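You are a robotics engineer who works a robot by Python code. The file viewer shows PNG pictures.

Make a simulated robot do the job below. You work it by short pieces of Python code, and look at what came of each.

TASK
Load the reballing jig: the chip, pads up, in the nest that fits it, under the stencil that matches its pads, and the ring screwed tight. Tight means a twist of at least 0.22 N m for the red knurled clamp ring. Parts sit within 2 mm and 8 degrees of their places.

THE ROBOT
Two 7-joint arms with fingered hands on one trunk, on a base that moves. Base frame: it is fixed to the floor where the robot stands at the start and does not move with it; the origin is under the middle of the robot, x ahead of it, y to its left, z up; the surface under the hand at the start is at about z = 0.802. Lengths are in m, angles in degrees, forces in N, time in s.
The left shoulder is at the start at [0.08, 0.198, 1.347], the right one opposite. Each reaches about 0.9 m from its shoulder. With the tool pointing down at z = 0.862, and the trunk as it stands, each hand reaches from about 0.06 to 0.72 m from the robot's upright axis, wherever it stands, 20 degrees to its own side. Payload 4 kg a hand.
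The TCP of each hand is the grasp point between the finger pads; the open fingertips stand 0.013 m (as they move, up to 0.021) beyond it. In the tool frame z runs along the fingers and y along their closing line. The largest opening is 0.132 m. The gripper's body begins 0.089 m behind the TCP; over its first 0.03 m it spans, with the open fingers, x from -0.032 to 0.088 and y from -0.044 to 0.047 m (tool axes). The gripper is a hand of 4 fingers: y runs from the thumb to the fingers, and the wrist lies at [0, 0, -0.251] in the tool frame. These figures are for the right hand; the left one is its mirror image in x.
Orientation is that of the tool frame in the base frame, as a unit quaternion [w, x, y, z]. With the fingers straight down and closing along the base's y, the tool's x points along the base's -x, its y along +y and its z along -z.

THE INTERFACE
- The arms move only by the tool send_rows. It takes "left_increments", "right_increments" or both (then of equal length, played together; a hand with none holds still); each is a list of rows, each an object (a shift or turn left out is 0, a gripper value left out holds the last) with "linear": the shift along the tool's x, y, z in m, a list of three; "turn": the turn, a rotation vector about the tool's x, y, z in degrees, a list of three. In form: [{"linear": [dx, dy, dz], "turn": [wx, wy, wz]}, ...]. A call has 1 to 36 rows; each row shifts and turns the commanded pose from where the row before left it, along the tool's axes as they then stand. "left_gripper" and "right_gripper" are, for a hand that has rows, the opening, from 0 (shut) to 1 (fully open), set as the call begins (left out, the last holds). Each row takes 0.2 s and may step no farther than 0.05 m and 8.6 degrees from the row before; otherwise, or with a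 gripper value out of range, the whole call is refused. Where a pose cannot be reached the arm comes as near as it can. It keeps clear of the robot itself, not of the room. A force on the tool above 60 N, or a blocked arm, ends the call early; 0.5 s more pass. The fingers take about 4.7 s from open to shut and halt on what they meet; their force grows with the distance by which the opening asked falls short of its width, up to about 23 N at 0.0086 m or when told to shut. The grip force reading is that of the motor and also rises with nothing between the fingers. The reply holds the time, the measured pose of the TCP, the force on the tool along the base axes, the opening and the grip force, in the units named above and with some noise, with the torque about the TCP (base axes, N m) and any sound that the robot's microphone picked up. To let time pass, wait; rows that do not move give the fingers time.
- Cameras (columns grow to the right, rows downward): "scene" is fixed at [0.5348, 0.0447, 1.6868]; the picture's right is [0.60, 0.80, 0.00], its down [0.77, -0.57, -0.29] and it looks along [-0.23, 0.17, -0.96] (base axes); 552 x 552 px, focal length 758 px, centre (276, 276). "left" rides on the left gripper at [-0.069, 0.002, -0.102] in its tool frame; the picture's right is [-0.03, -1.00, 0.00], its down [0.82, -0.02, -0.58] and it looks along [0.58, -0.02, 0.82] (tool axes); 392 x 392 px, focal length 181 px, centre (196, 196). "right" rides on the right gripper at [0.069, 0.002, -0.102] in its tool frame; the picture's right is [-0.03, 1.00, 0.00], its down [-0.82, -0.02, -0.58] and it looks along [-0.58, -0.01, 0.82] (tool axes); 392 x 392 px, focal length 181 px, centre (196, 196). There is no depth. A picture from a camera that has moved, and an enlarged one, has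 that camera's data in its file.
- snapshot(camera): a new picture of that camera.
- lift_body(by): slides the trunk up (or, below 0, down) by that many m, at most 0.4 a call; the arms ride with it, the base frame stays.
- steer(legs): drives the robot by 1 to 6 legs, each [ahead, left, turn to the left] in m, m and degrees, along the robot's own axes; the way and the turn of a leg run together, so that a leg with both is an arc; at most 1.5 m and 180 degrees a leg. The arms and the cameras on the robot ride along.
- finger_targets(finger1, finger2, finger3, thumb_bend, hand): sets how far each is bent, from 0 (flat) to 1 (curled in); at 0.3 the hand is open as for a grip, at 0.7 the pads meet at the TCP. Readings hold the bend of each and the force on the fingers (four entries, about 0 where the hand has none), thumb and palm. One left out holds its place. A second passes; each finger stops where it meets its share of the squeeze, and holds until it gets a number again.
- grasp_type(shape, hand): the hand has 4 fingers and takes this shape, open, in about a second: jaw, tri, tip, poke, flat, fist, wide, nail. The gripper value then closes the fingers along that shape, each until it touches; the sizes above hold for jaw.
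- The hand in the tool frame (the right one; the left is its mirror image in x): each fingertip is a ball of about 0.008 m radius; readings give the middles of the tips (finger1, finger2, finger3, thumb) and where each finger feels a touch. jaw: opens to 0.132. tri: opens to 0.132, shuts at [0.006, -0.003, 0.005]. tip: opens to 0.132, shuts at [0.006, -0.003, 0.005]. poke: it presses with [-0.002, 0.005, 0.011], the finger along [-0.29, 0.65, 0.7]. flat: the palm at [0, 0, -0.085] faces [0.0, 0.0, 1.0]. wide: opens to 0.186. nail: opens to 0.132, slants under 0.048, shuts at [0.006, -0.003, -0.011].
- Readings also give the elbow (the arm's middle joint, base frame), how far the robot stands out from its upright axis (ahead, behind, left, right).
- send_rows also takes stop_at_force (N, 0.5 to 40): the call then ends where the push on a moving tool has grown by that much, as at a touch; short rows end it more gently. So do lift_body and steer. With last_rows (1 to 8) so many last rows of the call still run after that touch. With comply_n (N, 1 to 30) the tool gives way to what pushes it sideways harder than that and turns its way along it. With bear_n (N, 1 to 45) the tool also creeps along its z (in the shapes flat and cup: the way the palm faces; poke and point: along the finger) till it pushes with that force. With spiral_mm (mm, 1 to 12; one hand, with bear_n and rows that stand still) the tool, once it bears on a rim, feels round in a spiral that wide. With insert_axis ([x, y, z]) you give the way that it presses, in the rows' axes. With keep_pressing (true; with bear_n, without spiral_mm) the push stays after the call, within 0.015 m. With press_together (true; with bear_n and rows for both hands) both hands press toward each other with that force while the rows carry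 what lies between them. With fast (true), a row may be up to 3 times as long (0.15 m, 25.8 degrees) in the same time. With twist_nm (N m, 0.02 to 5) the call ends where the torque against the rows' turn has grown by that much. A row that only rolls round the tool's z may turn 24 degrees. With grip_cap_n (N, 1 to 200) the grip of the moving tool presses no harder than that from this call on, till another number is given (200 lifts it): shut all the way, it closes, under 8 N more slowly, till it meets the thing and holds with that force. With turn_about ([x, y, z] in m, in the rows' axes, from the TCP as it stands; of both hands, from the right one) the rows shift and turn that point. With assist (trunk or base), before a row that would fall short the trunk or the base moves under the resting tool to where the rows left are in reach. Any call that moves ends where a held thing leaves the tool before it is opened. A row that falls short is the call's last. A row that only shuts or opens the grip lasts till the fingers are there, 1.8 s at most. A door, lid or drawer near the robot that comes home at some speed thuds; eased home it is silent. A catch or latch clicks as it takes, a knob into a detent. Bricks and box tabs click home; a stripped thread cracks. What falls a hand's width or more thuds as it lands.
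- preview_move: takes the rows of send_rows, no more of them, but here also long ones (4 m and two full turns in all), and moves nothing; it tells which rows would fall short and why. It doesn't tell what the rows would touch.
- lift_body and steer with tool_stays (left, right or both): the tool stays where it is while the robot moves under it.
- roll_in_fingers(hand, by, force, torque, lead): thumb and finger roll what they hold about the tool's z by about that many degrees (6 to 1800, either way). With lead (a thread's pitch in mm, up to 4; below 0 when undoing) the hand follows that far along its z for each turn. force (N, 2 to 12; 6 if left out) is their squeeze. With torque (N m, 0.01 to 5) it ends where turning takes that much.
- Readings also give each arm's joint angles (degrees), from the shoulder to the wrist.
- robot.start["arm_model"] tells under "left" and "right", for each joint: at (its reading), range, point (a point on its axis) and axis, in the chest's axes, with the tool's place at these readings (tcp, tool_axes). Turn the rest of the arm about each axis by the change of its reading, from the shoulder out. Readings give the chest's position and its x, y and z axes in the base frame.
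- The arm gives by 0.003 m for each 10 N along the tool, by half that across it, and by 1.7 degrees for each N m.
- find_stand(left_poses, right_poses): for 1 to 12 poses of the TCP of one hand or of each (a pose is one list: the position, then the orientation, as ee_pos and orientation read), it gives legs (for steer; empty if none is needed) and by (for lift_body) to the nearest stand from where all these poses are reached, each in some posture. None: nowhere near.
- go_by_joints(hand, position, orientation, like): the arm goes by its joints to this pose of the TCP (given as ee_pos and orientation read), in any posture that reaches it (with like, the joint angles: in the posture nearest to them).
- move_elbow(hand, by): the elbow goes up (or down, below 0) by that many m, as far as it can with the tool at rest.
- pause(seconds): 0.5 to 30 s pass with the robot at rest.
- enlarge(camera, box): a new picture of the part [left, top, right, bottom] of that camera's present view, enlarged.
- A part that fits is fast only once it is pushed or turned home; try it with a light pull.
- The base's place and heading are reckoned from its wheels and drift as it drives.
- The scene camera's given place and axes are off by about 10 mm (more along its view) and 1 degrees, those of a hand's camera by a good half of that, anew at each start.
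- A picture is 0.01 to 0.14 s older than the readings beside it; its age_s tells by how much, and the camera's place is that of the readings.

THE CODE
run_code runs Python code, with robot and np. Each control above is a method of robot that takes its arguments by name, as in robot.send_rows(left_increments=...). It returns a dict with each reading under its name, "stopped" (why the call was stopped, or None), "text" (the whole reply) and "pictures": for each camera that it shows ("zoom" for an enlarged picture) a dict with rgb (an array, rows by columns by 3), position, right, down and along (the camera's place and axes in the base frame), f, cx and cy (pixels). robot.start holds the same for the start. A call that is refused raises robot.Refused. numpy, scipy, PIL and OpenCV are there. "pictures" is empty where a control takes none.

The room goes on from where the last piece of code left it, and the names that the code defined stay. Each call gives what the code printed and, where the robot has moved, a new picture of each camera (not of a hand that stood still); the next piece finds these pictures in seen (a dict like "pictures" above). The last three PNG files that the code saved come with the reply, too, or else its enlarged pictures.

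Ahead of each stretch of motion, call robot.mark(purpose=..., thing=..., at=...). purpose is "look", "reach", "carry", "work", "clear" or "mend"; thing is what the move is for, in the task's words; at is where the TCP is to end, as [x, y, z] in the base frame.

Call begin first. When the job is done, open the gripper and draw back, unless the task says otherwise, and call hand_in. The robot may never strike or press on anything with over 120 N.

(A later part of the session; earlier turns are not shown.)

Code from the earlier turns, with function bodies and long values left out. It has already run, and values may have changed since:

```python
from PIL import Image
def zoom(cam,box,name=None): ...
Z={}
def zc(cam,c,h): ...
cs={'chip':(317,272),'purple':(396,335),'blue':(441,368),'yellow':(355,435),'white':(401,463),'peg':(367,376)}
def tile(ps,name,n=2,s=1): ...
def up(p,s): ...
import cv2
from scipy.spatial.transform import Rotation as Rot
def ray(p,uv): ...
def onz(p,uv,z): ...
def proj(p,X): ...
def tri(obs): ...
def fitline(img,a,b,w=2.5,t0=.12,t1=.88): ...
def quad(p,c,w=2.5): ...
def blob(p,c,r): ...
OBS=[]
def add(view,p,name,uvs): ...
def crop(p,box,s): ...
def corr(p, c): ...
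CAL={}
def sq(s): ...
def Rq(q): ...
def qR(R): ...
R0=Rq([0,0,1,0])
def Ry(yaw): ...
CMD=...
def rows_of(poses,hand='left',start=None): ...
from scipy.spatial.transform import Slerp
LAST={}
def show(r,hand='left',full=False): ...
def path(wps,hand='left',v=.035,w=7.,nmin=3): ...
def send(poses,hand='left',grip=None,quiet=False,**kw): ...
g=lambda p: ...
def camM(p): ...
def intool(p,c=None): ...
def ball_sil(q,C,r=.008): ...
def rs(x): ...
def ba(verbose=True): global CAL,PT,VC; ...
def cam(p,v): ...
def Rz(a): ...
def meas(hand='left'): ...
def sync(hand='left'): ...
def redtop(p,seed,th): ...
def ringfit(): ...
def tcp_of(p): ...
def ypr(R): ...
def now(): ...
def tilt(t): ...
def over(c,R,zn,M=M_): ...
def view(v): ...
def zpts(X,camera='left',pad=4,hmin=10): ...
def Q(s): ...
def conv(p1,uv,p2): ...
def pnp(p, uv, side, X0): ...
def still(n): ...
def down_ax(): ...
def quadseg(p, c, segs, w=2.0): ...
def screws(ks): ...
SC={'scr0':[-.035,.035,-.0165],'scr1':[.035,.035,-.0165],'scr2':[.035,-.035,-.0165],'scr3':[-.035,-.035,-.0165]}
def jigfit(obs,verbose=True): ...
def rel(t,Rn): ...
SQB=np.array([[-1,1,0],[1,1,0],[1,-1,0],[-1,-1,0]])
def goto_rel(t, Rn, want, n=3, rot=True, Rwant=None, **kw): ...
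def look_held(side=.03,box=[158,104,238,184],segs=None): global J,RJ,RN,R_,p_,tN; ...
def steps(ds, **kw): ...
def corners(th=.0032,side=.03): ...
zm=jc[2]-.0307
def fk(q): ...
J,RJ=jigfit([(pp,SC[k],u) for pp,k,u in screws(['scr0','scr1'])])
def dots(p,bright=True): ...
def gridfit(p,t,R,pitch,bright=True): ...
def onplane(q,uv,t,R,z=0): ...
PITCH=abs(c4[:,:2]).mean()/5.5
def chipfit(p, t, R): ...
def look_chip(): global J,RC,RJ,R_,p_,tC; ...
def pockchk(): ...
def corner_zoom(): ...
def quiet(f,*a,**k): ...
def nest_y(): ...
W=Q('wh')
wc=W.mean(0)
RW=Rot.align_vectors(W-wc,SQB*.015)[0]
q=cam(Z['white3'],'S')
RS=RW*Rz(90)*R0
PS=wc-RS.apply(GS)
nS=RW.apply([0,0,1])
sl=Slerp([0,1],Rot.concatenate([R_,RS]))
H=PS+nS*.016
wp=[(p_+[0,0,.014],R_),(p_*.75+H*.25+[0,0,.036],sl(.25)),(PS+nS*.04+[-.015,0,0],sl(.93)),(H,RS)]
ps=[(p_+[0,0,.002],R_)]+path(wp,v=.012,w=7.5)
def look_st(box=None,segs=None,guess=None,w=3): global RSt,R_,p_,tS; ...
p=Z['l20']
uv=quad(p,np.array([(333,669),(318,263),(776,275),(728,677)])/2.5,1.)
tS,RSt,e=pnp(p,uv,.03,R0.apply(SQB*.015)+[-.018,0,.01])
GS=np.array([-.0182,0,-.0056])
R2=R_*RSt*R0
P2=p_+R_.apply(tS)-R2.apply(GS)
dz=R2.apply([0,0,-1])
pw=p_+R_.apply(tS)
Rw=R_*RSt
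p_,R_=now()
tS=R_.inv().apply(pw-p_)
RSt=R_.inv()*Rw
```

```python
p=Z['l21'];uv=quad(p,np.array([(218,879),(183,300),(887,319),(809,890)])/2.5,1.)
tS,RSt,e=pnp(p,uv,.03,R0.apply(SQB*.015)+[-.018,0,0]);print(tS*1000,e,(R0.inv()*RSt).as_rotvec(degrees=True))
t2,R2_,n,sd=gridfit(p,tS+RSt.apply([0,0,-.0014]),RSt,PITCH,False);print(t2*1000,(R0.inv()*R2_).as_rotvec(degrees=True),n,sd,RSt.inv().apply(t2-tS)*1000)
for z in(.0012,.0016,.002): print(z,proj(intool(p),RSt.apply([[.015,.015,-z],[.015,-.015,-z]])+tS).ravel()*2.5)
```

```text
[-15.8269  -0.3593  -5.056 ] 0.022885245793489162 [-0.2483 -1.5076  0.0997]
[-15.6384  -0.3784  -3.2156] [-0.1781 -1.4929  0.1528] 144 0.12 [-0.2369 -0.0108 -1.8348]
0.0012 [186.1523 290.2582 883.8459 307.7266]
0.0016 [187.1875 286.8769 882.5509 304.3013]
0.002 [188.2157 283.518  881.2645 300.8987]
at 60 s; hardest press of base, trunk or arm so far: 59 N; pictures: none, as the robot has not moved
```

```python
def st_fit(p,t,R):
    # stencil pose from its hole grid (foil 1.5 mm under the frame's top)
    tg=t+R.apply([0,0,-.0015]);D=dots(p,False);q=intool(p);P=np.array([onplane(q,u,tg,R) for u in D])
    dd=np.linalg.norm(P[:,None]-P[None],axis=2);P=P[(((dd>.0009)&(dd<.0018)).sum(1)>=3)&(np.linalg.norm(P,axis=1)<.014)]
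    a=P[(P[:,0]+P[:,1]).argmax()];b=P[(P[:,0]-P[:,1]).argmax()]
    yaw=np.degrees(np.arctan2(-(a-b)[0],(a-b)[1]));k=11*PITCH/np.linalg.norm(a-b)
    m=q['position']+(R.apply((a+b)/2)+tg-q['position'])*k;R=R*Rz(yaw);tg=m-R.apply([5.5*PITCH,0,0])
    tg,R,n,sd=gridfit(p,tg,R,PITCH*.9965,False);return tg+R.apply([0,0,.0015]),R,n,sd
print(st_fit(Z['l21'],tS,RSt)[0]*1000)
def look_st():
    global p_,R_,tS,RSt
    p_,R_=now();p=Z['ls']=zoom('left',[166,133,230,197]);tS,RSt,n,sd=st_fit(p,tS,RSt)
    print('stencil in tool',tS*1000,n,sd,'rot',(R0.inv()*RSt).as_rotvec(degrees=True).round(2))
GS=np.array([-.018,0,-.0054])
R2=R_*RSt*R0;P2=p_+R_.apply(tS)-R2.apply(GS);CMD['left']=[p_.copy(),R_]
r=send([((P2+p_)/2,Slerp([0,1],Rot.concatenate([R_,R2]))(.5)),(P2,R2),(P2,R2)],stop_at_force=2)
tS=GS.copy();RSt=R0;look_st()
if abs(tS[0]+.018)<.0011 and -.0066<tS[2]<-.0045:
    r=send(still(7),grip=0,grip_cap_n=5);look_st()
Z['l22']=zoom('left',[156,118,236,198]);Image.fromarray(up(Z['l22'],2.5)).save('a.png')
```

```text
[-15.7659  -0.3628  -5.047 ]
t 60.5 stop None 
 pos [0.5955, 0.1632, 0.8125] ypr [134.83  20.25  11.98] cmd [0.5938 0.1645 0.8129] 
 F [0.8, -0.3, 0.1] T [-0.01, -0.01, 0.04] gap 0.031 gf 0.1 ff [0.0, 0.1, 0.0, 0.0, 0.1, 0.0] 
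 tips [[-0.0183, 0.0226, -0.0108], [0.0181, 0.0223, -0.0112], [0.0188, -0.0226, -0.0111], [-0.0191, -0.0239, -0.0106]] 
 q [-0.4, 31.5, 16.2, 37.6, 51.8, -95.7, -110.8]
 > left joints allow a turn about the tool's z of: [60.0, -290.0]
 > hardest press of base, trunk or arm so far: 59 N
 > stops so far: 2
stencil in tool [-17.9035   0.5669  -6.4181] 144 0.14 rot [-0.09  0.1  -0.09]
t 63.6 stop None 
 pos [0.5965, 0.1649, 0.8124] ypr [134.65  20.34  11.8 ] cmd [0.5938 0.1645 0.8129] 
 F [-0.3, 1.5, 2.9] T [0.08, 0.04, 0.01] gap 0.011 gf 5.6 ff [6.2, 0.1, 0.0, 0.0, 6.4, 0.0] 
 tips [[-0.0181, 0.0209, -0.0112], [0.0177, 0.0057, -0.0112], [0.0181, -0.0061, -0.0105], [-0.019, -0.0172, -0.0094]] 
 q [-0.4, 31.5, 16.3, 37.6, 51.8, -95.9, -110.7]
 > left_mean force: [0.02, 0.73, 1.59]
 > left_touch: [[-0.0184, 0.0165, -0.0047], -, -, [-0.0181, -0.014, -0.0055]]
 > right_mean force: [-0.11, -0.08, -0.04]
 > left joints allow a turn about the tool's z of: [60.0, -290.0]
 > hardest press of base, trunk or arm so far: 59 N
 > stops so far: 2
stencil in tool [-18.1473   1.1903  -4.9777] 144 0.14 rot [ 0.76 -0.53 -0.2 ]
at 64 s; hardest press of base, trunk or arm so far: 59 N; pictures: scene, left, a.png
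```

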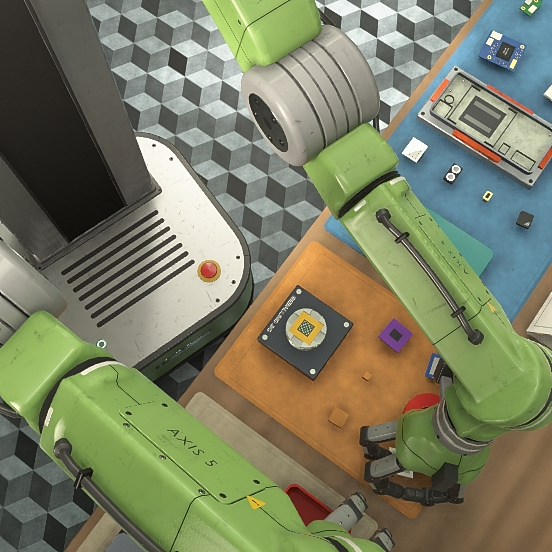

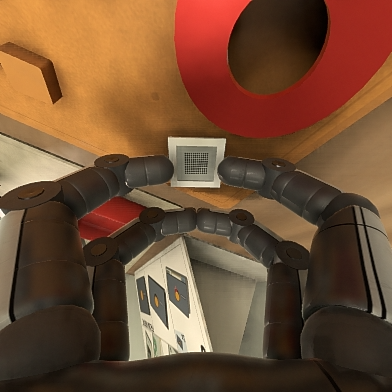

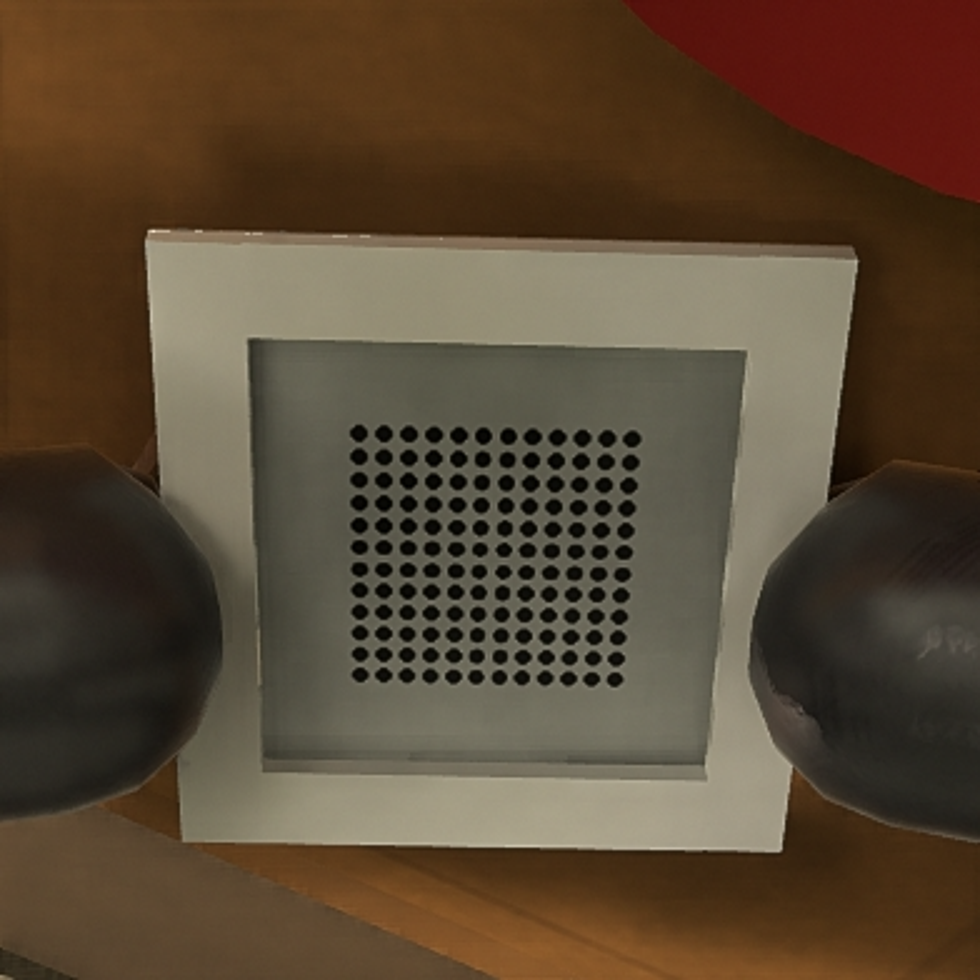

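```python
Rt=RJ*Rz(180)*RSt.inv();T=J+[0,0,.0016+.007]-Rt.apply(tS)
robot.mark(purpose='carry',thing='white stencil, onto the chip in the jig',at=[float(v) for v in T-[0,0,.008]])
CMD['left']=[p_.copy(),R_];p0=p_.copy();u=np.array([-.03,.15,1.])
r=send([(p0+u*z,R_) for z in (.003,.009,.016)])
ff=r['left_finger forces']
if not r['stopped'] and ff[0]>2 and r['left_fingertips'][0][1]-r['left_fingertips'][3][1]>.033:
    sl=Slerp([0,1],Rot.concatenate([R_,Rt]));top=T[2]+.014
    ps=path([(np.r_[(p0*.88+T*.12)[:2],top],sl(.15)),(np.r_[(p0*.2+T*.8)[:2],top],sl(.9)),(T,Rt)],v=.018,w=6)
    r=send(ps+[ps[-1]])
look_st()
def look_sj():
    global J,RJ
    look_st();J,RJ=jigfit([(pp,SC[k],u) for pp,k,u in screws(['scr0','scr3'])]);d=rel(tS,RSt)
    print((RJ.inv().apply(p_+R_.apply(RSt.apply(SQB*.015-[0,0,.0016])+tS)-J)*1000).round(2).tolist());return d
def pic():
    p=Z['lp']=zoom('left',[150,112,242,204]);Image.fromarray(up(p,2.5)).save('a.png')
    print('bracket corners',(proj(corr(p,CAL['L']),RJ.apply(SQB*.0152)+J)*2.5).round(0).tolist())
d=look_sj();pic()
```

```text
t 64.6 stop None 
 pos [0.5956, 0.1659, 0.828] ypr [134.92  20.31  11.85] cmd [0.5943 0.1662 0.8284] 
 F [0.6, 0.0, 0.3] T [-0.01, 0.0, 0.01] gap 0.0103 gf 5.1 ff [5.5, 0.1, 0.1, 0.0, 5.6, 0.0] 
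 tips [[-0.0181, 0.0209, -0.0112], [0.0177, 0.0057, -0.0112], [0.0181, -0.0061, -0.0105], [-0.019, -0.0172, -0.0094]] 
 q [-0.3, 29.6, 19.2, 39.4, 53.2, -99.2, -108.3]
 > left_touch: [[-0.0177, 0.016, -0.0045], -, -, [-0.0184, -0.0135, -0.0048]]
 > left joints allow a turn about the tool's z of: [60.0, -290.0]
 > hardest press of base, trunk or arm so far: 59 N
 > stops so far: 2
t 67.9 stop None 
 pos [0.4125, 0.1891, 0.8369] ypr [-162.4     0.58   -0.72] cmd [0.4106 0.1901 0.8374] 
 F [-0.5, 0.5, -0.6] T [0.0, 0.03, -0.03] gap 0.0108 gf 4.8 ff [5.9, 0.0, 0.0, 0.0, 6.5, 0.0] 
 tips [[-0.0181, 0.0209, -0.0112], [0.0177, 0.0057, -0.0112], [0.0181, -0.0061, -0.0105], [-0.0178, -0.0176, -0.0106]] 
 q [-11.9, -18.3, 56.2, 61.8, 41.9, -123.5, -17.6]
 > left_touch: [[-0.019, 0.016, -0.0048], -, -, [-0.0181, -0.0119, -0.004]]
 > left joints allow a turn about the tool's z of: [160.0, -200.0]
 > hardest press of base, trunk or arm so far: 59 N
 > stops so far: 2
stencil in tool [-18.1443   1.5019  -5.0459] 144 0.13 rot [-0.74  0.11 -0.24]
stencil in tool [-18.1459   1.5015  -5.0494] 144 0.14 rot [-0.73  0.11 -0.24]
jig [0.3959 0.1832 0.8339] [17.5242 -0.0004  0.0003] res mm [-0. -0.  0.  0.]
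rel mm [0.04 0.29 9.41] ypr [179.8    0.85  -1.49]
[[15.02, -14.72, 7.64], [-14.98, -14.61, 7.19], [-14.89, 15.38, 7.97], [15.11, 15.27, 8.42]]
bracket corners [[776.0, 224.0], [719.0, 722.0], [224.0, 715.0], [193.0, 211.0]]
at 68 s; hardest press of base, trunk or arm so far: 59 N; pictures: scene, left, a.png
```

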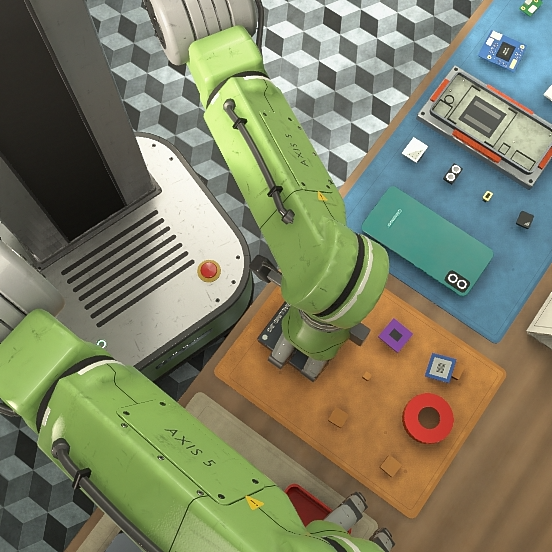

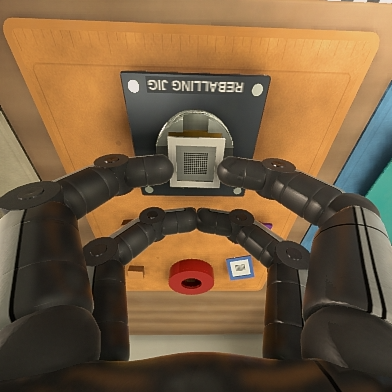

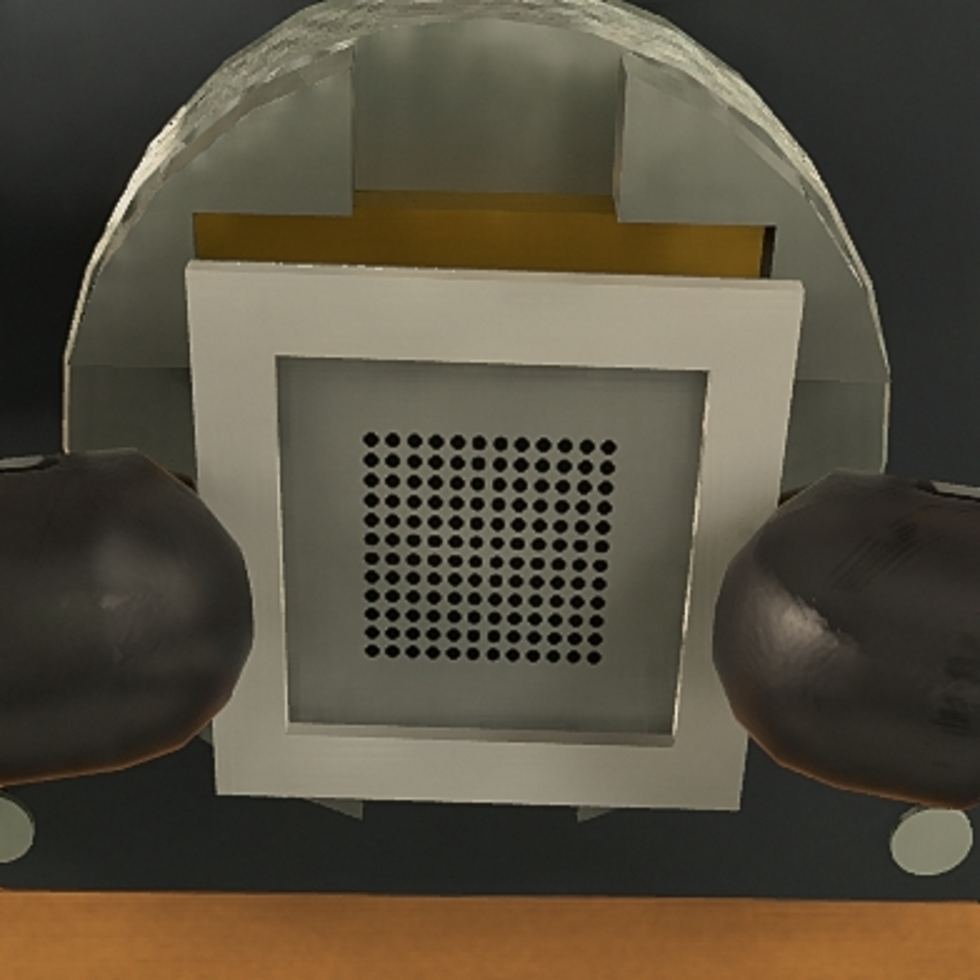

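```python
r=steps([[0,0,-z] for z in (.0015,.0035,.0052,.0064,.0072,.0072)],stop_at_force=4)
d=look_sj();pic()
```

```text
t 69.2 stop None 
 pos [0.4135, 0.1895, 0.8297] ypr [-162.4     0.58   -0.72] cmd [0.4127 0.1905 0.8313] 
 F [0.5, 0.7, -0.8] T [0.03, -0.04, -0.01] gap 0.0108 gf 5.1 ff [5.9, 0.0, 0.1, 0.0, 6.5, 0.0] 
 tips [[-0.0181, 0.0209, -0.0112], [0.0177, 0.0057, -0.0112], [0.0181, -0.0061, -0.0105], [-0.0178, -0.0176, -0.0106]] 
 q [-11.9, -17.9, 55.1, 61.6, 41.1, -122.1, -18.5]
 > left_touch: [[-0.0178, 0.0165, -0.0045], -, -, [-0.0173, -0.0129, -0.0039]]
 > left joints allow a turn about the tool's z of: [160.0, -200.0]
 > hardest press of base, trunk or arm so far: 59 N
 > stops so far: 2
stencil in tool [-18.141    1.5129  -5.0472] 144 0.14 rot [-0.79  0.07 -0.22]
jig [0.3956 0.1826 0.8336] [17.5343 -0.0006 -0.    ] res mm [ 0. -0.  0.  0.]
rel mm [0.01 0.53 2.32] ypr [179.77   0.65  -1.55]
[[14.97, -14.48, 0.49], [-15.02, -14.36, 0.14], [-14.91, 15.63, 0.96], [15.09, 15.51, 1.3]]
bracket corners [[790.0, 269.0], [728.0, 786.0], [209.0, 779.0], [172.0, 256.0]]
at 69 s; hardest press of base, trunk or arm so far: 59 N; pictures: scene, left, a.png
```

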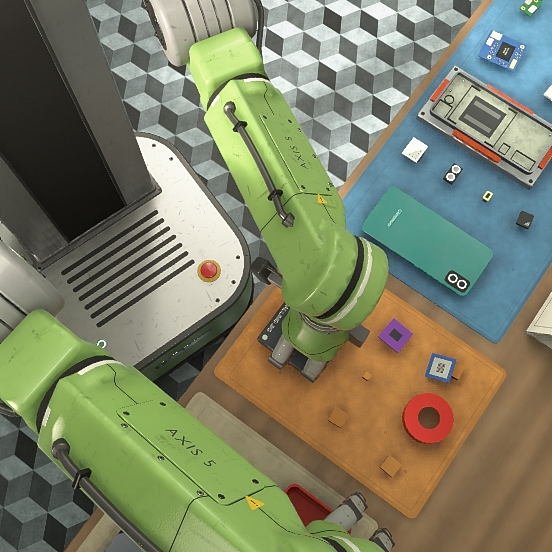

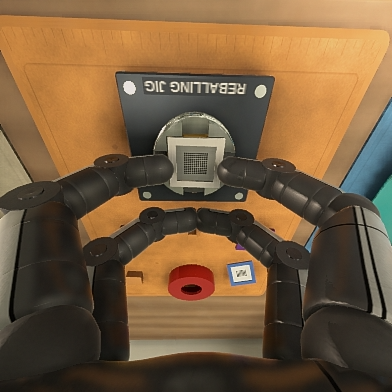

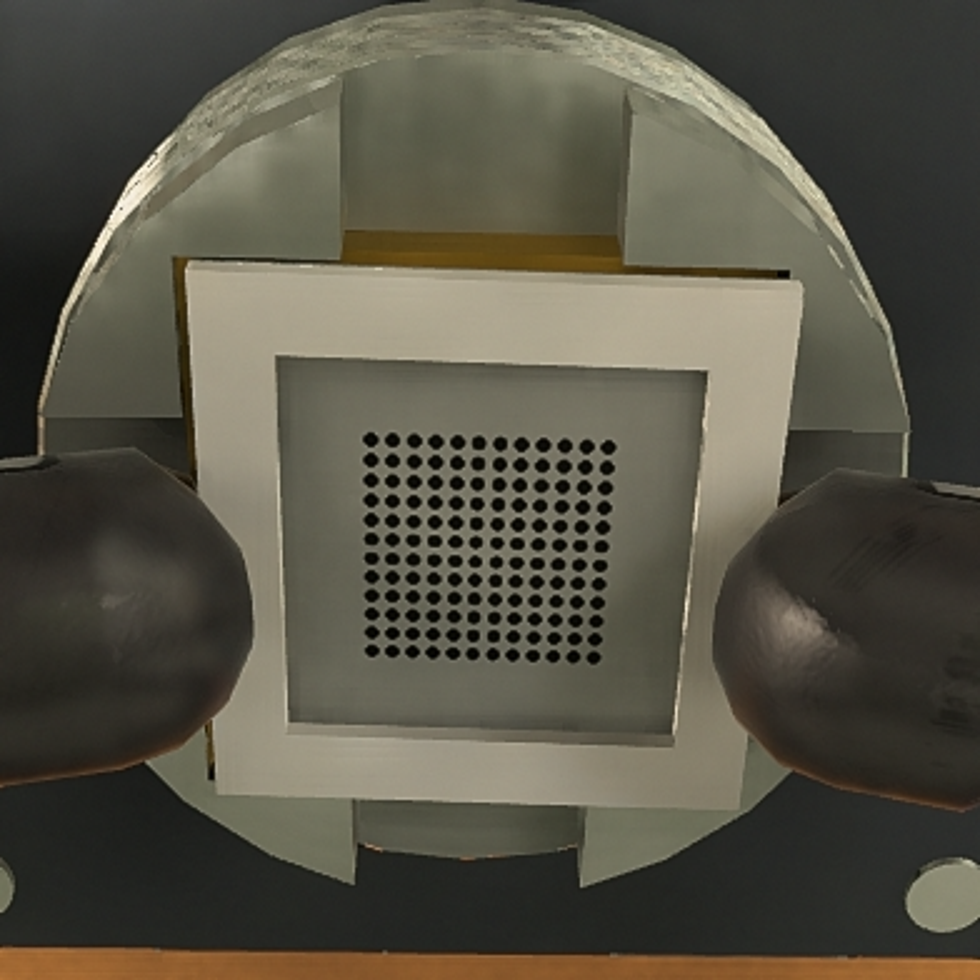

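```python
r=steps([[0,0,-.0006],[0,0,-.0011],[0,-.0004,-.0012],[0,-.0008,-.0013],[0,-.0008,-.0019],[0,-.0008,-.0021],[0,-.0008,-.0021]])
d=look_sj();pic()
```

```text
t 70.7 stop None 
 pos [0.4107, 0.1901, 0.8289] ypr [-162.28    0.45   -0.63] cmd [0.4126 0.1893 0.829 ] 
 F [1.1, -1.1, 3.0] T [-0.04, 0.04, 0.02] gap 0.0109 gf 5.2 ff [8.1, 0.1, 0.0, 0.1, 6.3, 0.1] 
 tips [[-0.0181, 0.0209, -0.0112], [0.0177, 0.0057, -0.0112], [0.0181, -0.0061, -0.0105], [-0.0178, -0.0176, -0.0106]] 
 q [-11.9, -17.8, 54.9, 61.5, 41.0, -121.9, -18.5]
 > left_touch: [[-0.0179, 0.0161, -0.0048], -, -, [-0.018, -0.0144, -0.005]]
 > left joints allow a turn about the tool's z of: [160.0, -200.0]
 > hardest press of base, trunk or arm so far: 59 N
 > stops so far: 2
stencil in tool [-18.1295   1.26    -5.1357] 144 0.14 rot [ 0.62 -0.36 -0.15]
jig [0.3949 0.1835 0.8336] [17.5915 -0.0004  0.0004] res mm [-0. -0.  0.  0.]
rel mm [-0.41  0.27  1.39] ypr [179.89   0.3   -0.07]
[[14.57, -14.76, -0.15], [-15.43, -14.7, -0.3], [-15.37, 15.3, -0.27], [14.63, 15.24, -0.11]]
bracket corners [[802.0, 286.0], [738.0, 802.0], [216.0, 794.0], [181.0, 272.0]]
at 71 s; hardest press of base, trunk or arm so far: 59 N; pictures: scene, a.png
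```

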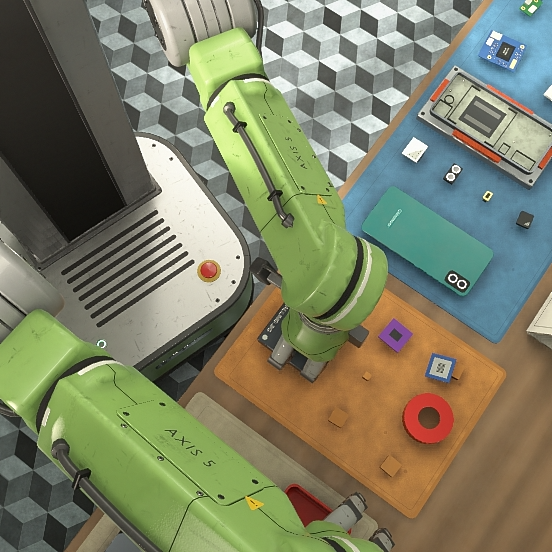

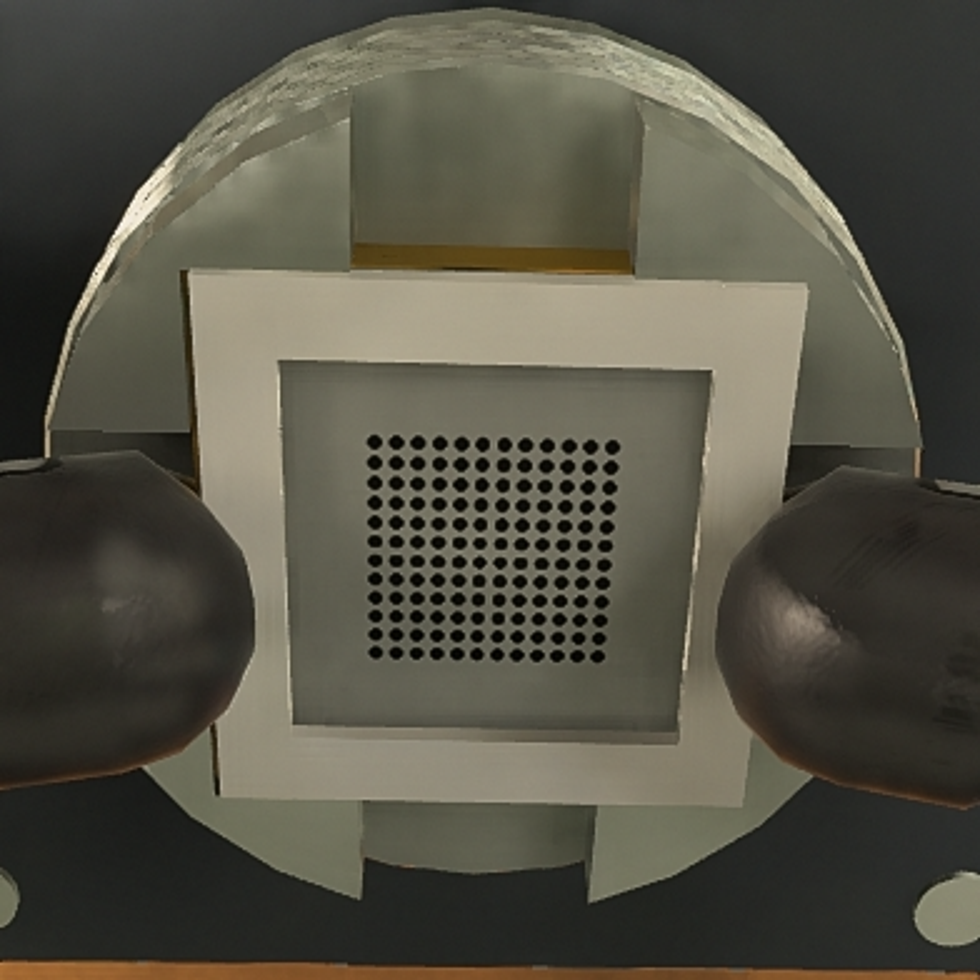

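```python
for i in range(3):
    r=steps([[-d[0],-d[1]*.9,0]]*2,quiet=True)
    d=look_sj();print('F',r['left_force'],r['left_finger forces'])
    if d[2]<.0009: break
pic()
```

```text
stencil in tool [-18.137    1.264   -5.1535] 144 0.14 rot [ 0.62 -0.38 -0.14]
jig [0.3949 0.1835 0.8336] [17.5951 -0.0004  0.0004] res mm [-0. -0.  0.  0.]
rel mm [-0.42  0.27  1.42] ypr [179.89   0.28  -0.07]
[[14.56, -14.75, -0.13], [-15.44, -14.7, -0.28], [-15.38, 15.3, -0.24], [14.62, 15.25, -0.09]]
F [1.5, -1.1, 2.1] [8.1, 0.0, 0.0, 0.0, 6.3, 0.0]
stencil in tool [-18.1375   1.2783  -5.1219] 144 0.14 rot [ 0.62 -0.33 -0.16]
jig [0.395  0.1836 0.8336] [17.5695 -0.0004  0.0006] res mm [-0. -0.  0.  0.]
rel mm [-0.37  0.29  1.38] ypr [179.89   0.3   -0.07]
[[14.61, -14.74, -0.16], [-15.39, -14.68, -0.32], [-15.33, 15.32, -0.28], [14.67, 15.26, -0.12]]
F [0.0, -1.5, 1.6] [8.1, 0.0, 0.0, 0.1, 5.6, 0.0]
stencil in tool [-18.1661   1.4218  -5.1452] 144 0.14 rot [ 0.6  -0.38 -0.1 ]
jig [0.395  0.1835 0.8335] [17.5907 -0.0005  0.0004] res mm [-0. -0. -0.  0.]
rel mm [-0.3   0.29  1.42] ypr [179.94   0.27  -0.13]
[[14.69, -14.73, -0.14], [-15.31, -14.69, -0.28], [-15.28, 15.31, -0.21], [14.72, 15.27, -0.07]]
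F [-0.8, -2.2, 1.9] [8.2, 0.1, 0.0, 0.1, 5.5, 0.1]
bracket corners [[799.0, 282.0], [735.0, 799.0], [213.0, 792.0], [177.0, 268.0]]
at 72 s; hardest press of base, trunk or arm so far: 59 N; pictures: scene, a.png
```

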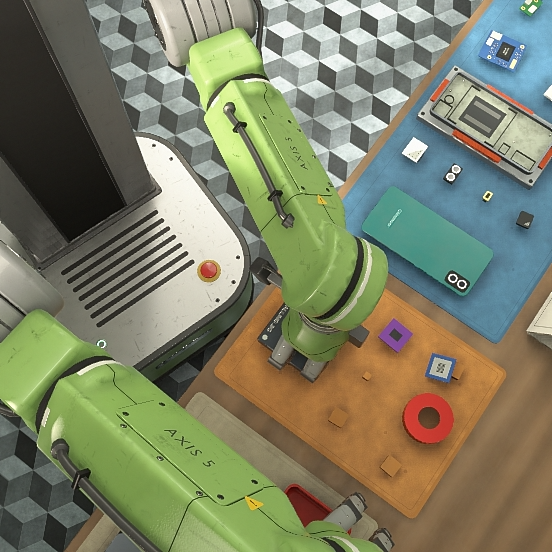

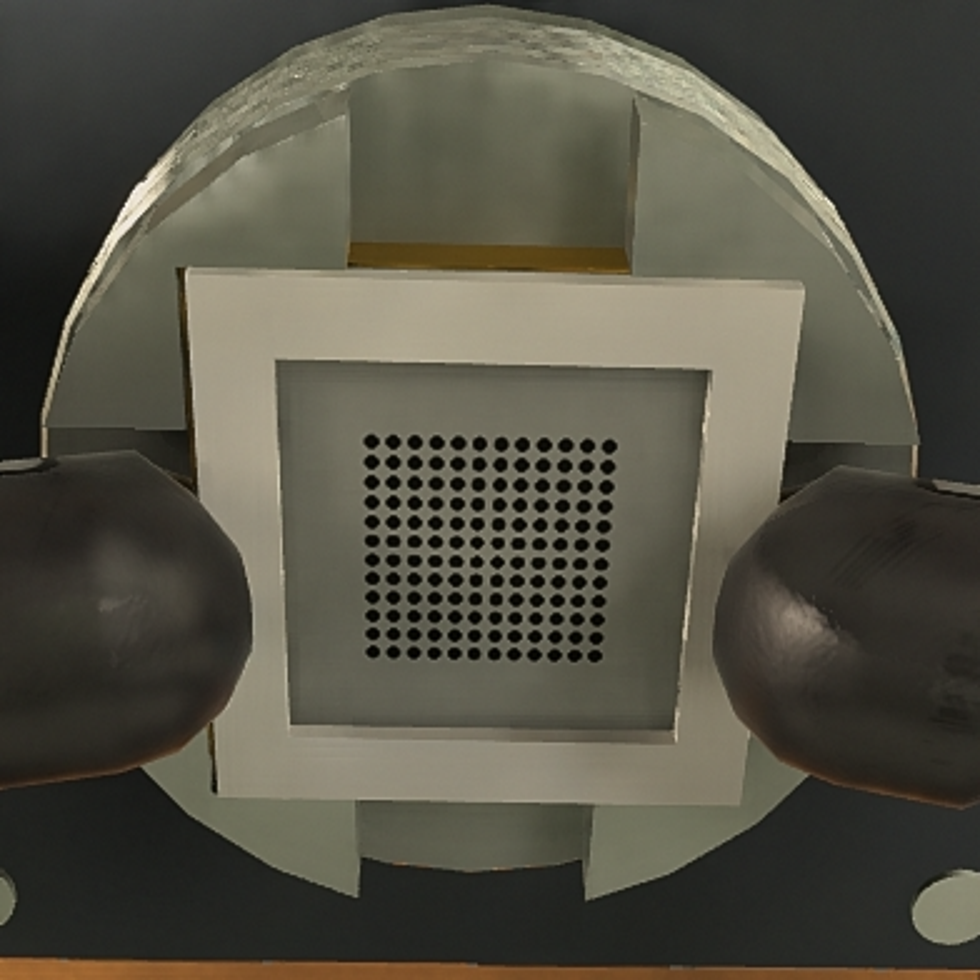

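```python
def edgepics(name='b.png'):
    p0=robot.snapshot(camera='left')['pictures']['left'];out=[]
    for X in [(-15.2,-15.2),(-15.2,-7),(-15.2,7),(-15.2,15.2),(15.2,-15.2),(15.2,15.2)]:
        u=proj(corr(p0,CAL['L']),RJ.apply([X[0]/1000,X[1]/1000,0])+J).round().astype(int);out.append(zc('left',(int(u[0]),int(u[1])),5))
    tile(out,name,3)
edgepics()
```

```text
at 72 s; hardest press of base, trunk or arm so far: 59 N; pictures: b.png
```

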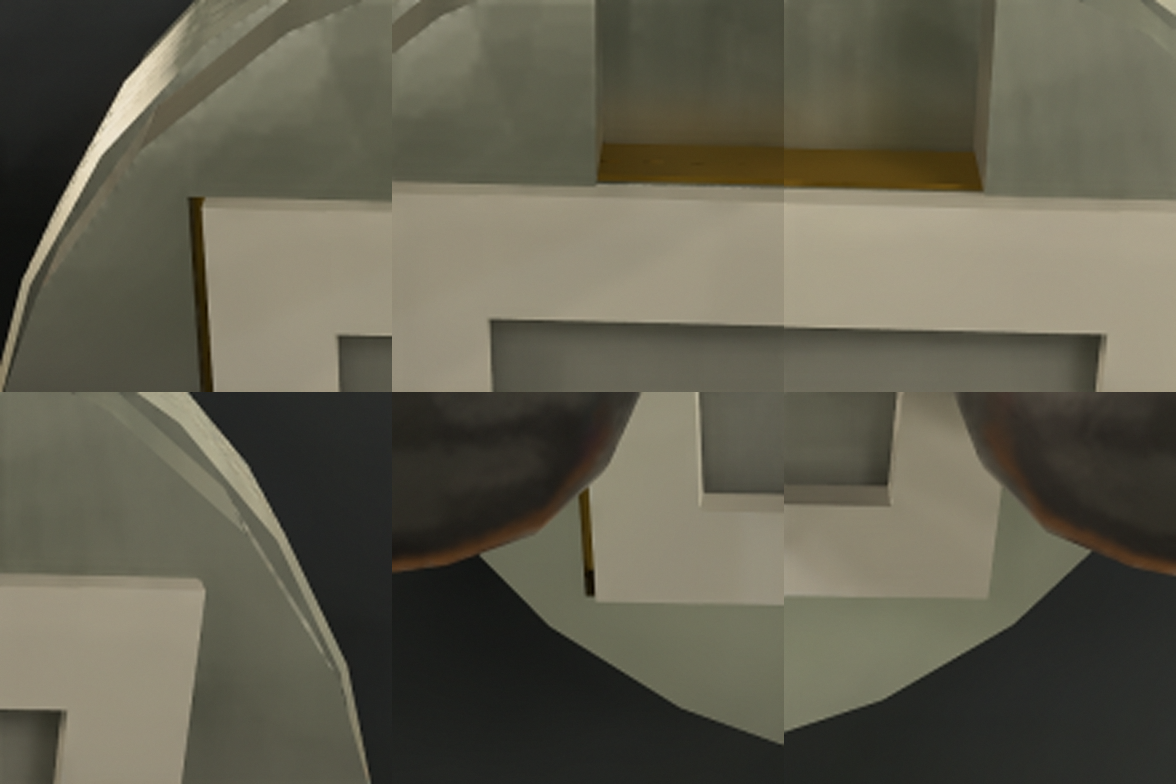

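```python
r=steps([[.0001,-.0005,0]]*3)
d=look_sj();pic()
```

```text
t 73.2 stop None 
 pos [0.4136, 0.1893, 0.8285] ypr [-162.51    0.58   -0.72] cmd [0.4118 0.1902 0.83  ] 
 F [-1.9, -0.9, 3.0] T [-0.04, 0.08, 0.02] gap 0.0109 gf 4.9 ff [7.2, 0.0, 0.1, 0.0, 6.6, 0.0] 
 tips [[-0.0181, 0.0209, -0.0112], [0.0177, 0.0057, -0.0112], [0.0181, -0.0061, -0.0105], [-0.0178, -0.0176, -0.0106]] 
 q [-11.9, -17.5, 54.8, 61.3, 41.0, -121.9, -18.6]
 > left_mean force: [-0.72, 0.55, 2.01]
 > left_touch: [[-0.0168, 0.0161, -0.0051], -, -, [-0.018, -0.0143, -0.0039]]
 > right_mean force: [0.03, -0.05, 0.57]
 > left joints allow a turn about the tool's z of: [160.0, -200.0]
 > hardest press of base, trunk or arm so far: 59 N
 > stops so far: 2
stencil in tool [-18.2094   1.2991  -5.1676] 144 0.13 rot [ 0.79 -0.38 -0.07]
jig [0.3952 0.1827 0.8332] [17.5888 -0.0007 -0.0002] res mm [ 0. -0. -0.  0.]
rel mm [0.19 0.08 1.34] ypr [179.86   0.14   0.11]
[[15.16, -14.96, -0.19], [-14.84, -14.89, -0.26], [-14.77, 15.11, -0.32], [15.23, 15.04, -0.25]]
bracket corners [[807.0, 272.0], [743.0, 793.0], [219.0, 786.0], [183.0, 259.0]]
at 73 s; hardest press of base, trunk or arm so far: 59 N; pictures: scene, a.png
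```

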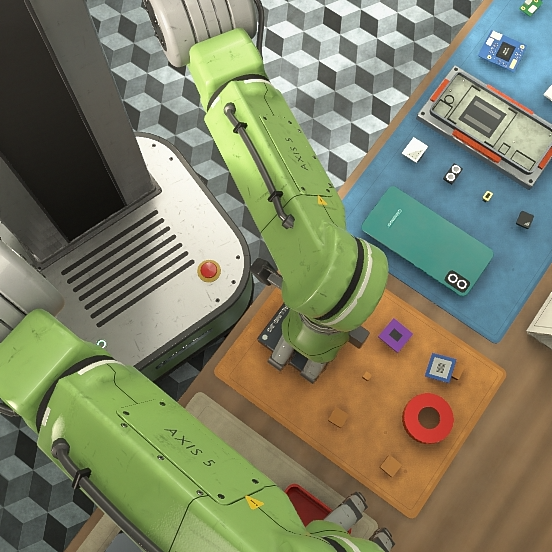

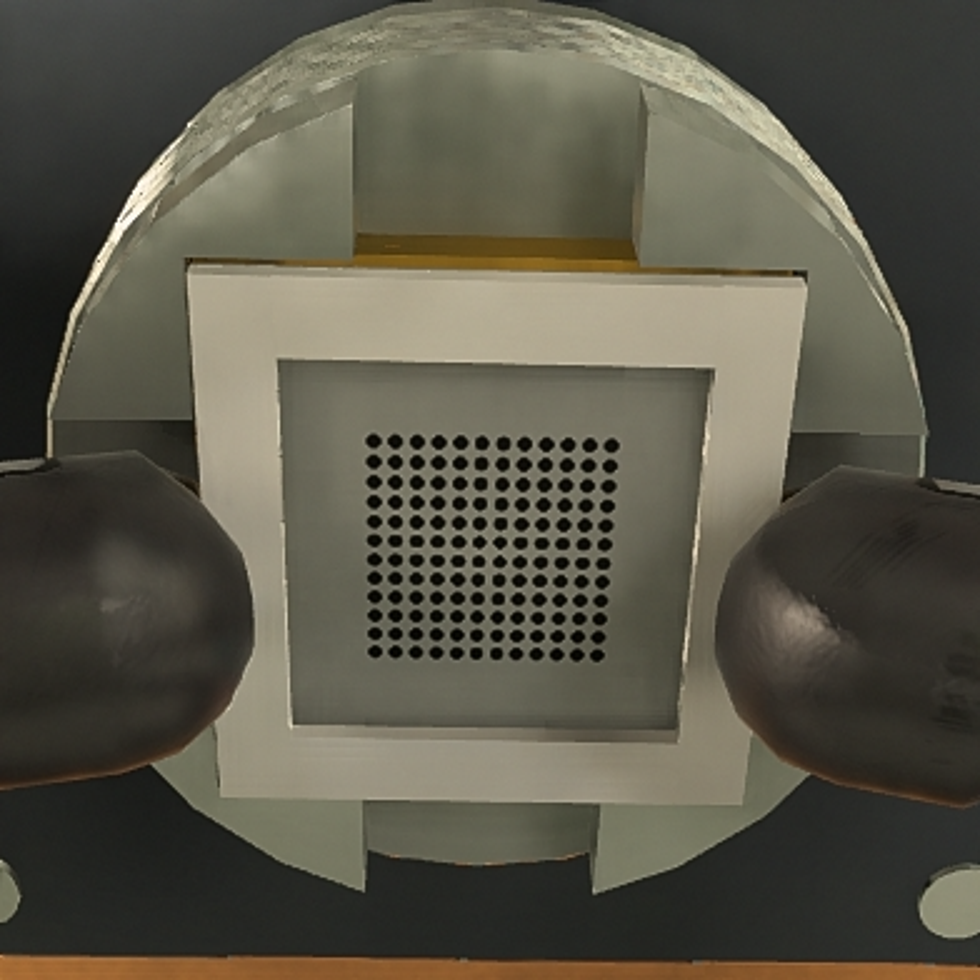

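```python
robot.mark(purpose='clear',thing='white stencil',at=[float(v) for v in p_])
r=send(still(3),grip=.034/.132)
d=look_sj();pic()
```

```text
t 75.1 stop None 
 pos [0.4141, 0.1892, 0.828] ypr [-162.51    0.69   -0.71] cmd [0.4118 0.1902 0.83  ] 
 F [-0.9, -1.0, 0.4] T [-0.01, -0.01, 0.01] gap 0.0351 gf 0.1 ff [0.5, 0.0, 0.0, 0.0, 0.0, 0.0] 
 tips [[-0.0177, 0.0253, -0.0115], [0.0185, 0.0247, -0.0112], [0.0184, -0.0247, -0.0119], [-0.0181, -0.0249, -0.0112]] 
 q [-11.9, -17.5, 54.7, 61.3, 40.9, -121.7, -18.7]
 > left_mean force: [-0.33, -0.1, 0.74]
 > left_touch: [[-0.0133, 0.0244, -0.005], -, -, -]
 > right_mean force: [-0.19, -0.08, -0.05]
 > left joints allow a turn about the tool's z of: [160.0, -200.0]
 > hardest press of base, trunk or arm so far: 59 N
 > stops so far: 2
stencil in tool [-18.6612   0.9997  -5.7187] 144 0.14 rot [ 0.72 -0.49 -0.01]
jig [0.396  0.1825 0.8334] [17.5063 -0.0009 -0.0001] res mm [ 0. -0.  0.  0.]
rel mm [0.5  0.16 1.54] ypr [179.98   0.21  -0.11]
[[15.5, -14.85, -0.03], [-14.5, -14.83, -0.14], [-14.49, 15.16, -0.08], [15.51, 15.15, 0.03]]
bracket corners [[814.0, 259.0], [748.0, 785.0], [221.0, 778.0], [185.0, 245.0]]
at 75 s; hardest press of base, trunk or arm so far: 59 N; pictures: scene, left, a.png
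```

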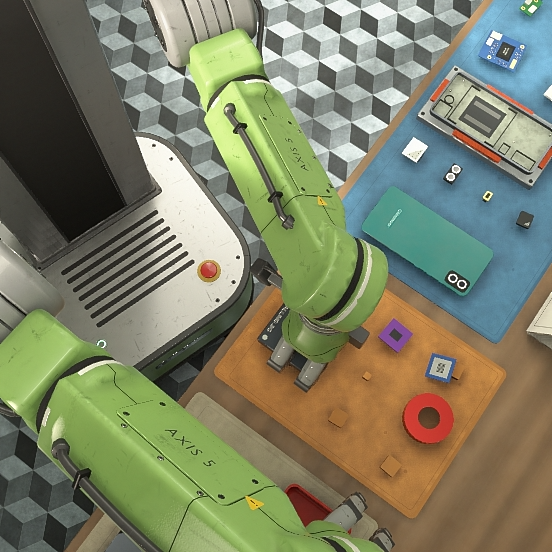

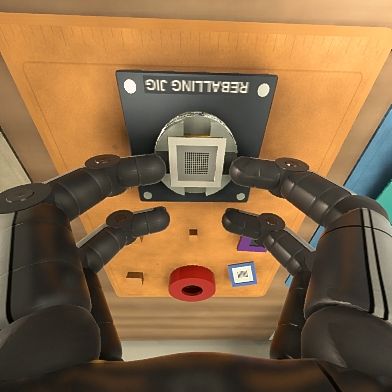

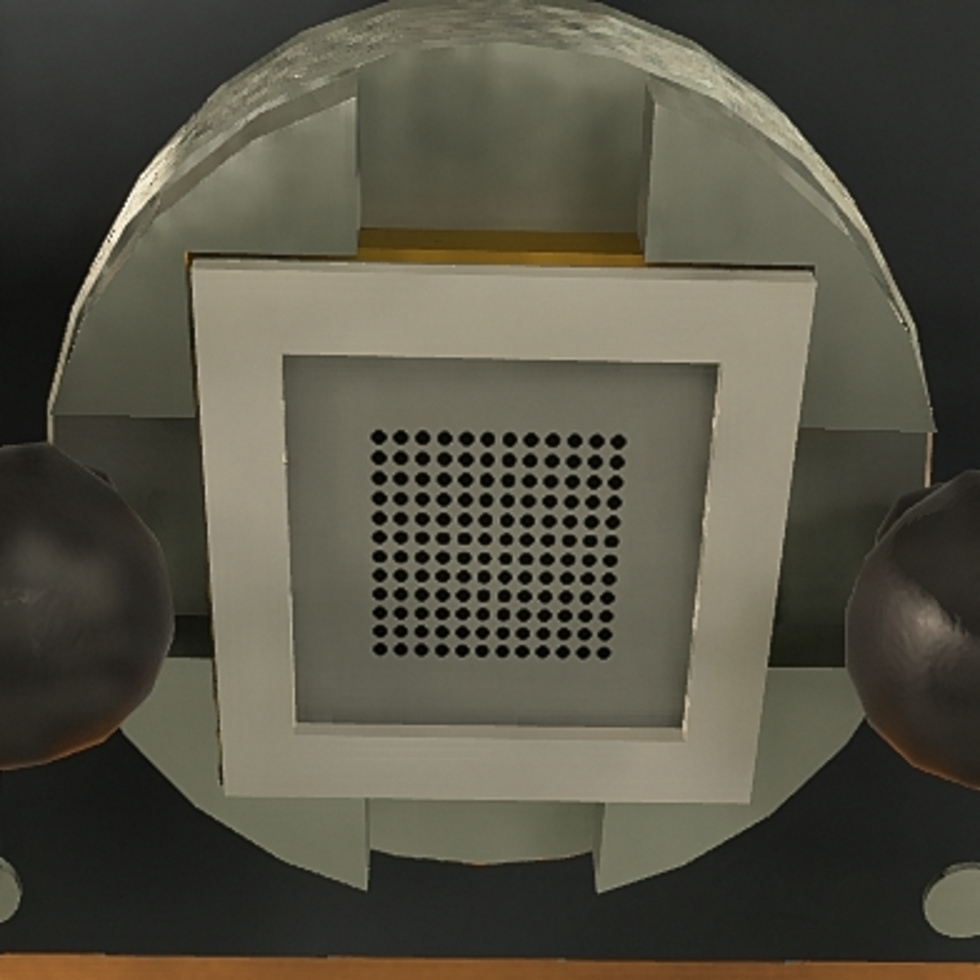

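```python
p=Z['lp'];uv=quad(p,np.array([(224,795),(191,267),(817,281),(750,803)])/2.5,.8)
t3,R3,e=pnp(p,uv,.03,RSt.apply(SQB*.015)+tS);print(e);rel(t3,R3)
print((RJ.inv().apply(p_+R_.apply(R3.apply(SQB*.015-[0,0,.0016])+t3)-J)*1000).round(2).tolist())
sc=screws(['scr0','scr1','scr2','scr3'])
J4,RJ4=jigfit([(pp,SC[k],u) for pp,k,u in sc]);print((RJ4.inv().apply(p_+R_.apply(tS)-J4)*1000).round(2))
edgepics()
tile([s[0] for s in sc],'c.png',4,.7)
```

```text
0.026964656351154304
rel mm [0.45 0.15 1.54] ypr [179.94   0.15  -0.18]
[[15.44, -14.86, -0.07], [-14.56, -14.83, -0.15], [-14.53, 15.17, -0.06], [15.47, 15.14, 0.03]]
jig [0.396  0.1825 0.8338] [17.5522 -0.2647  0.1535] res mm [ 0.08  0.04  0.05 -0.11 -0.11 -0.02 -0.01  0.08]
[0.54 0.18 1.21]
at 75 s; hardest press of base, trunk or arm so far: 59 N; pictures: b.png, c.png
```

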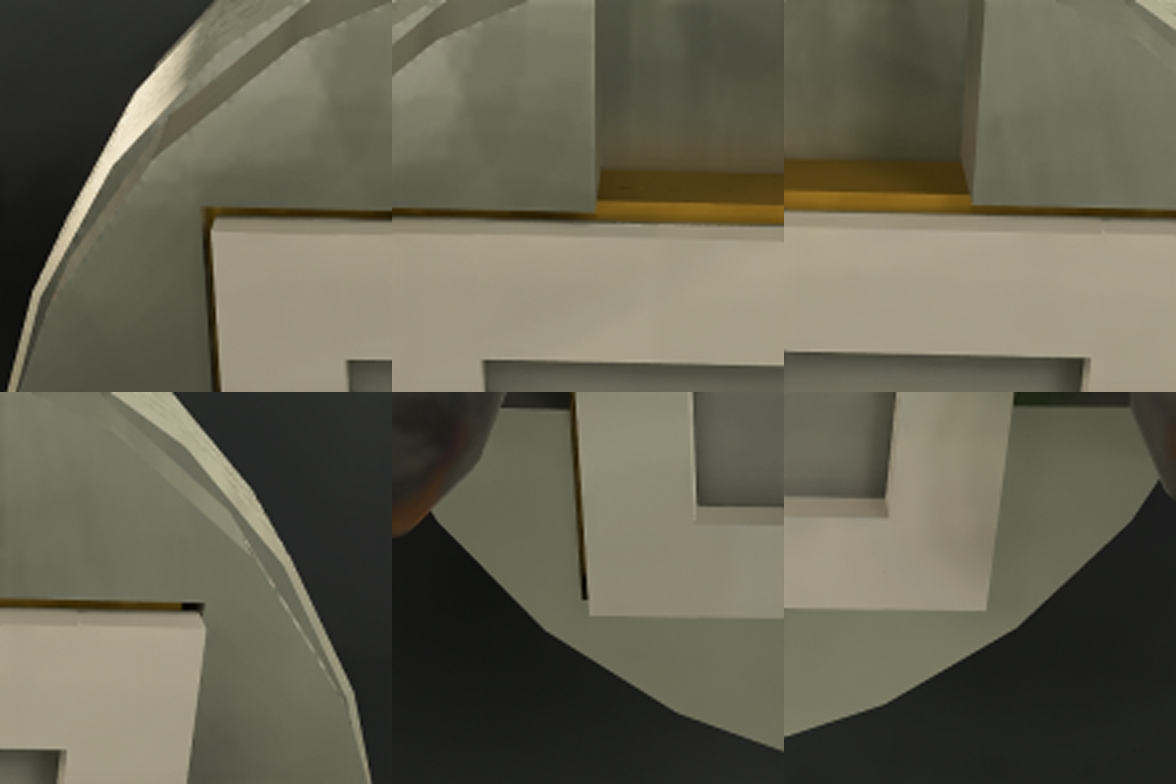

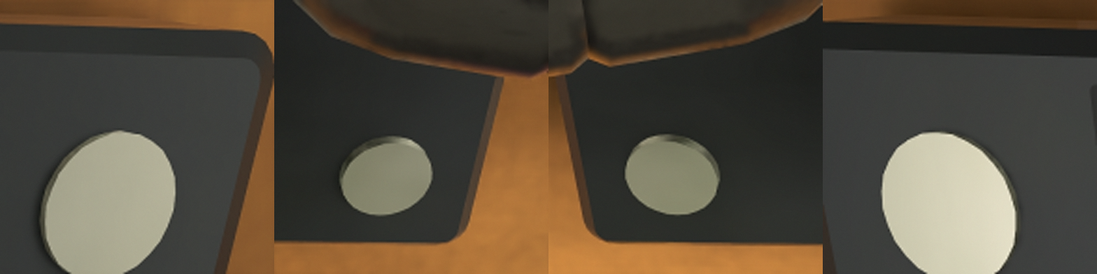

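```python
def screws(ks):
    out=[]
    p0=robot.snapshot(camera='left')['pictures']['left']
    for k in ks:
        u=proj(corr(p0,CAL['L']),RJ.apply(SC[k])+J)
        for it in range(2):
            p=zc('left',(int(round(u[0])),int(round(u[1]))),13);uv=blob(p,conv(p0,u,p),170);u=conv(p,uv,p0)
        out.append((p,k,uv))
    return out
d=look_sj();pic()
p=Z['lp']
F=[((-15.2,-15.2,0),(184.5,252)),((-15.2,15.2,0),(813.5,265.5)),((-15.2,-7,0),(355,256)),((-15.2,7,0),(645,262)),((22.55,-7,0),(366,891)),((22.55,7,0),(597,894))]
J,RJ=jigfit([(pp,SC[k],u) for pp,k,u in screws(['scr0','scr3'])]+[(p,np.array(X)/1000,np.array(u)/2.5) for X,u in F]);d=rel(t3,R3)
print((RJ.inv().apply(p_+R_.apply(R3.apply(SQB*.015-[0,0,.0016])+t3)-J)*1000).round(2).tolist())
for k in range(4): print('ball',(RJ.inv().apply(p_+R_.apply(LAST['r']['left_fingertips'][k])-J)*1000).round(1))
```

```text
stencil in tool [-18.6635   0.9995  -5.7232] 144 0.14 rot [ 0.73 -0.48 -0.01]
jig [0.3964 0.1827 0.8336] [17.5329 -0.0009 -0.0001] res mm [ 0. -0.  0.  0.]
rel mm [0.14 0.12 1.42] ypr [179.95   0.21  -0.1 ]
[[15.13, -14.89, -0.15], [-14.87, -14.87, -0.26], [-14.84, 15.13, -0.21], [15.16, 15.11, -0.1]]
bracket corners [[814.0, 267.0], [748.0, 791.0], [222.0, 784.0], [186.0, 254.0]]
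jig [0.3963 0.1826 0.8337] [17.5181 -0.2012  0.0891] res mm [-0.01  0.   -0.03 -0.03 -0.    0.04  0.01  0.03  0.01  0.02  0.    0.03 -0.08 -0.04  0.1  -0.05]
rel mm [0.17 0.18 1.26] ypr [179.93  -0.05  -0.09]
[[15.15, -14.83, -0.38], [-14.85, -14.79, -0.35], [-14.81, 15.21, -0.31], [15.19, 15.17, -0.33]]
ball [  1.1 -24.2   6.7]
ball [ 37.3 -23.6   6.8]
ball [37.2 25.8  8.1]
ball [ 0.7 26.   7.1]
at 75 s; hardest press of base, trunk or arm so far: 59 N; pictures: a.png
```

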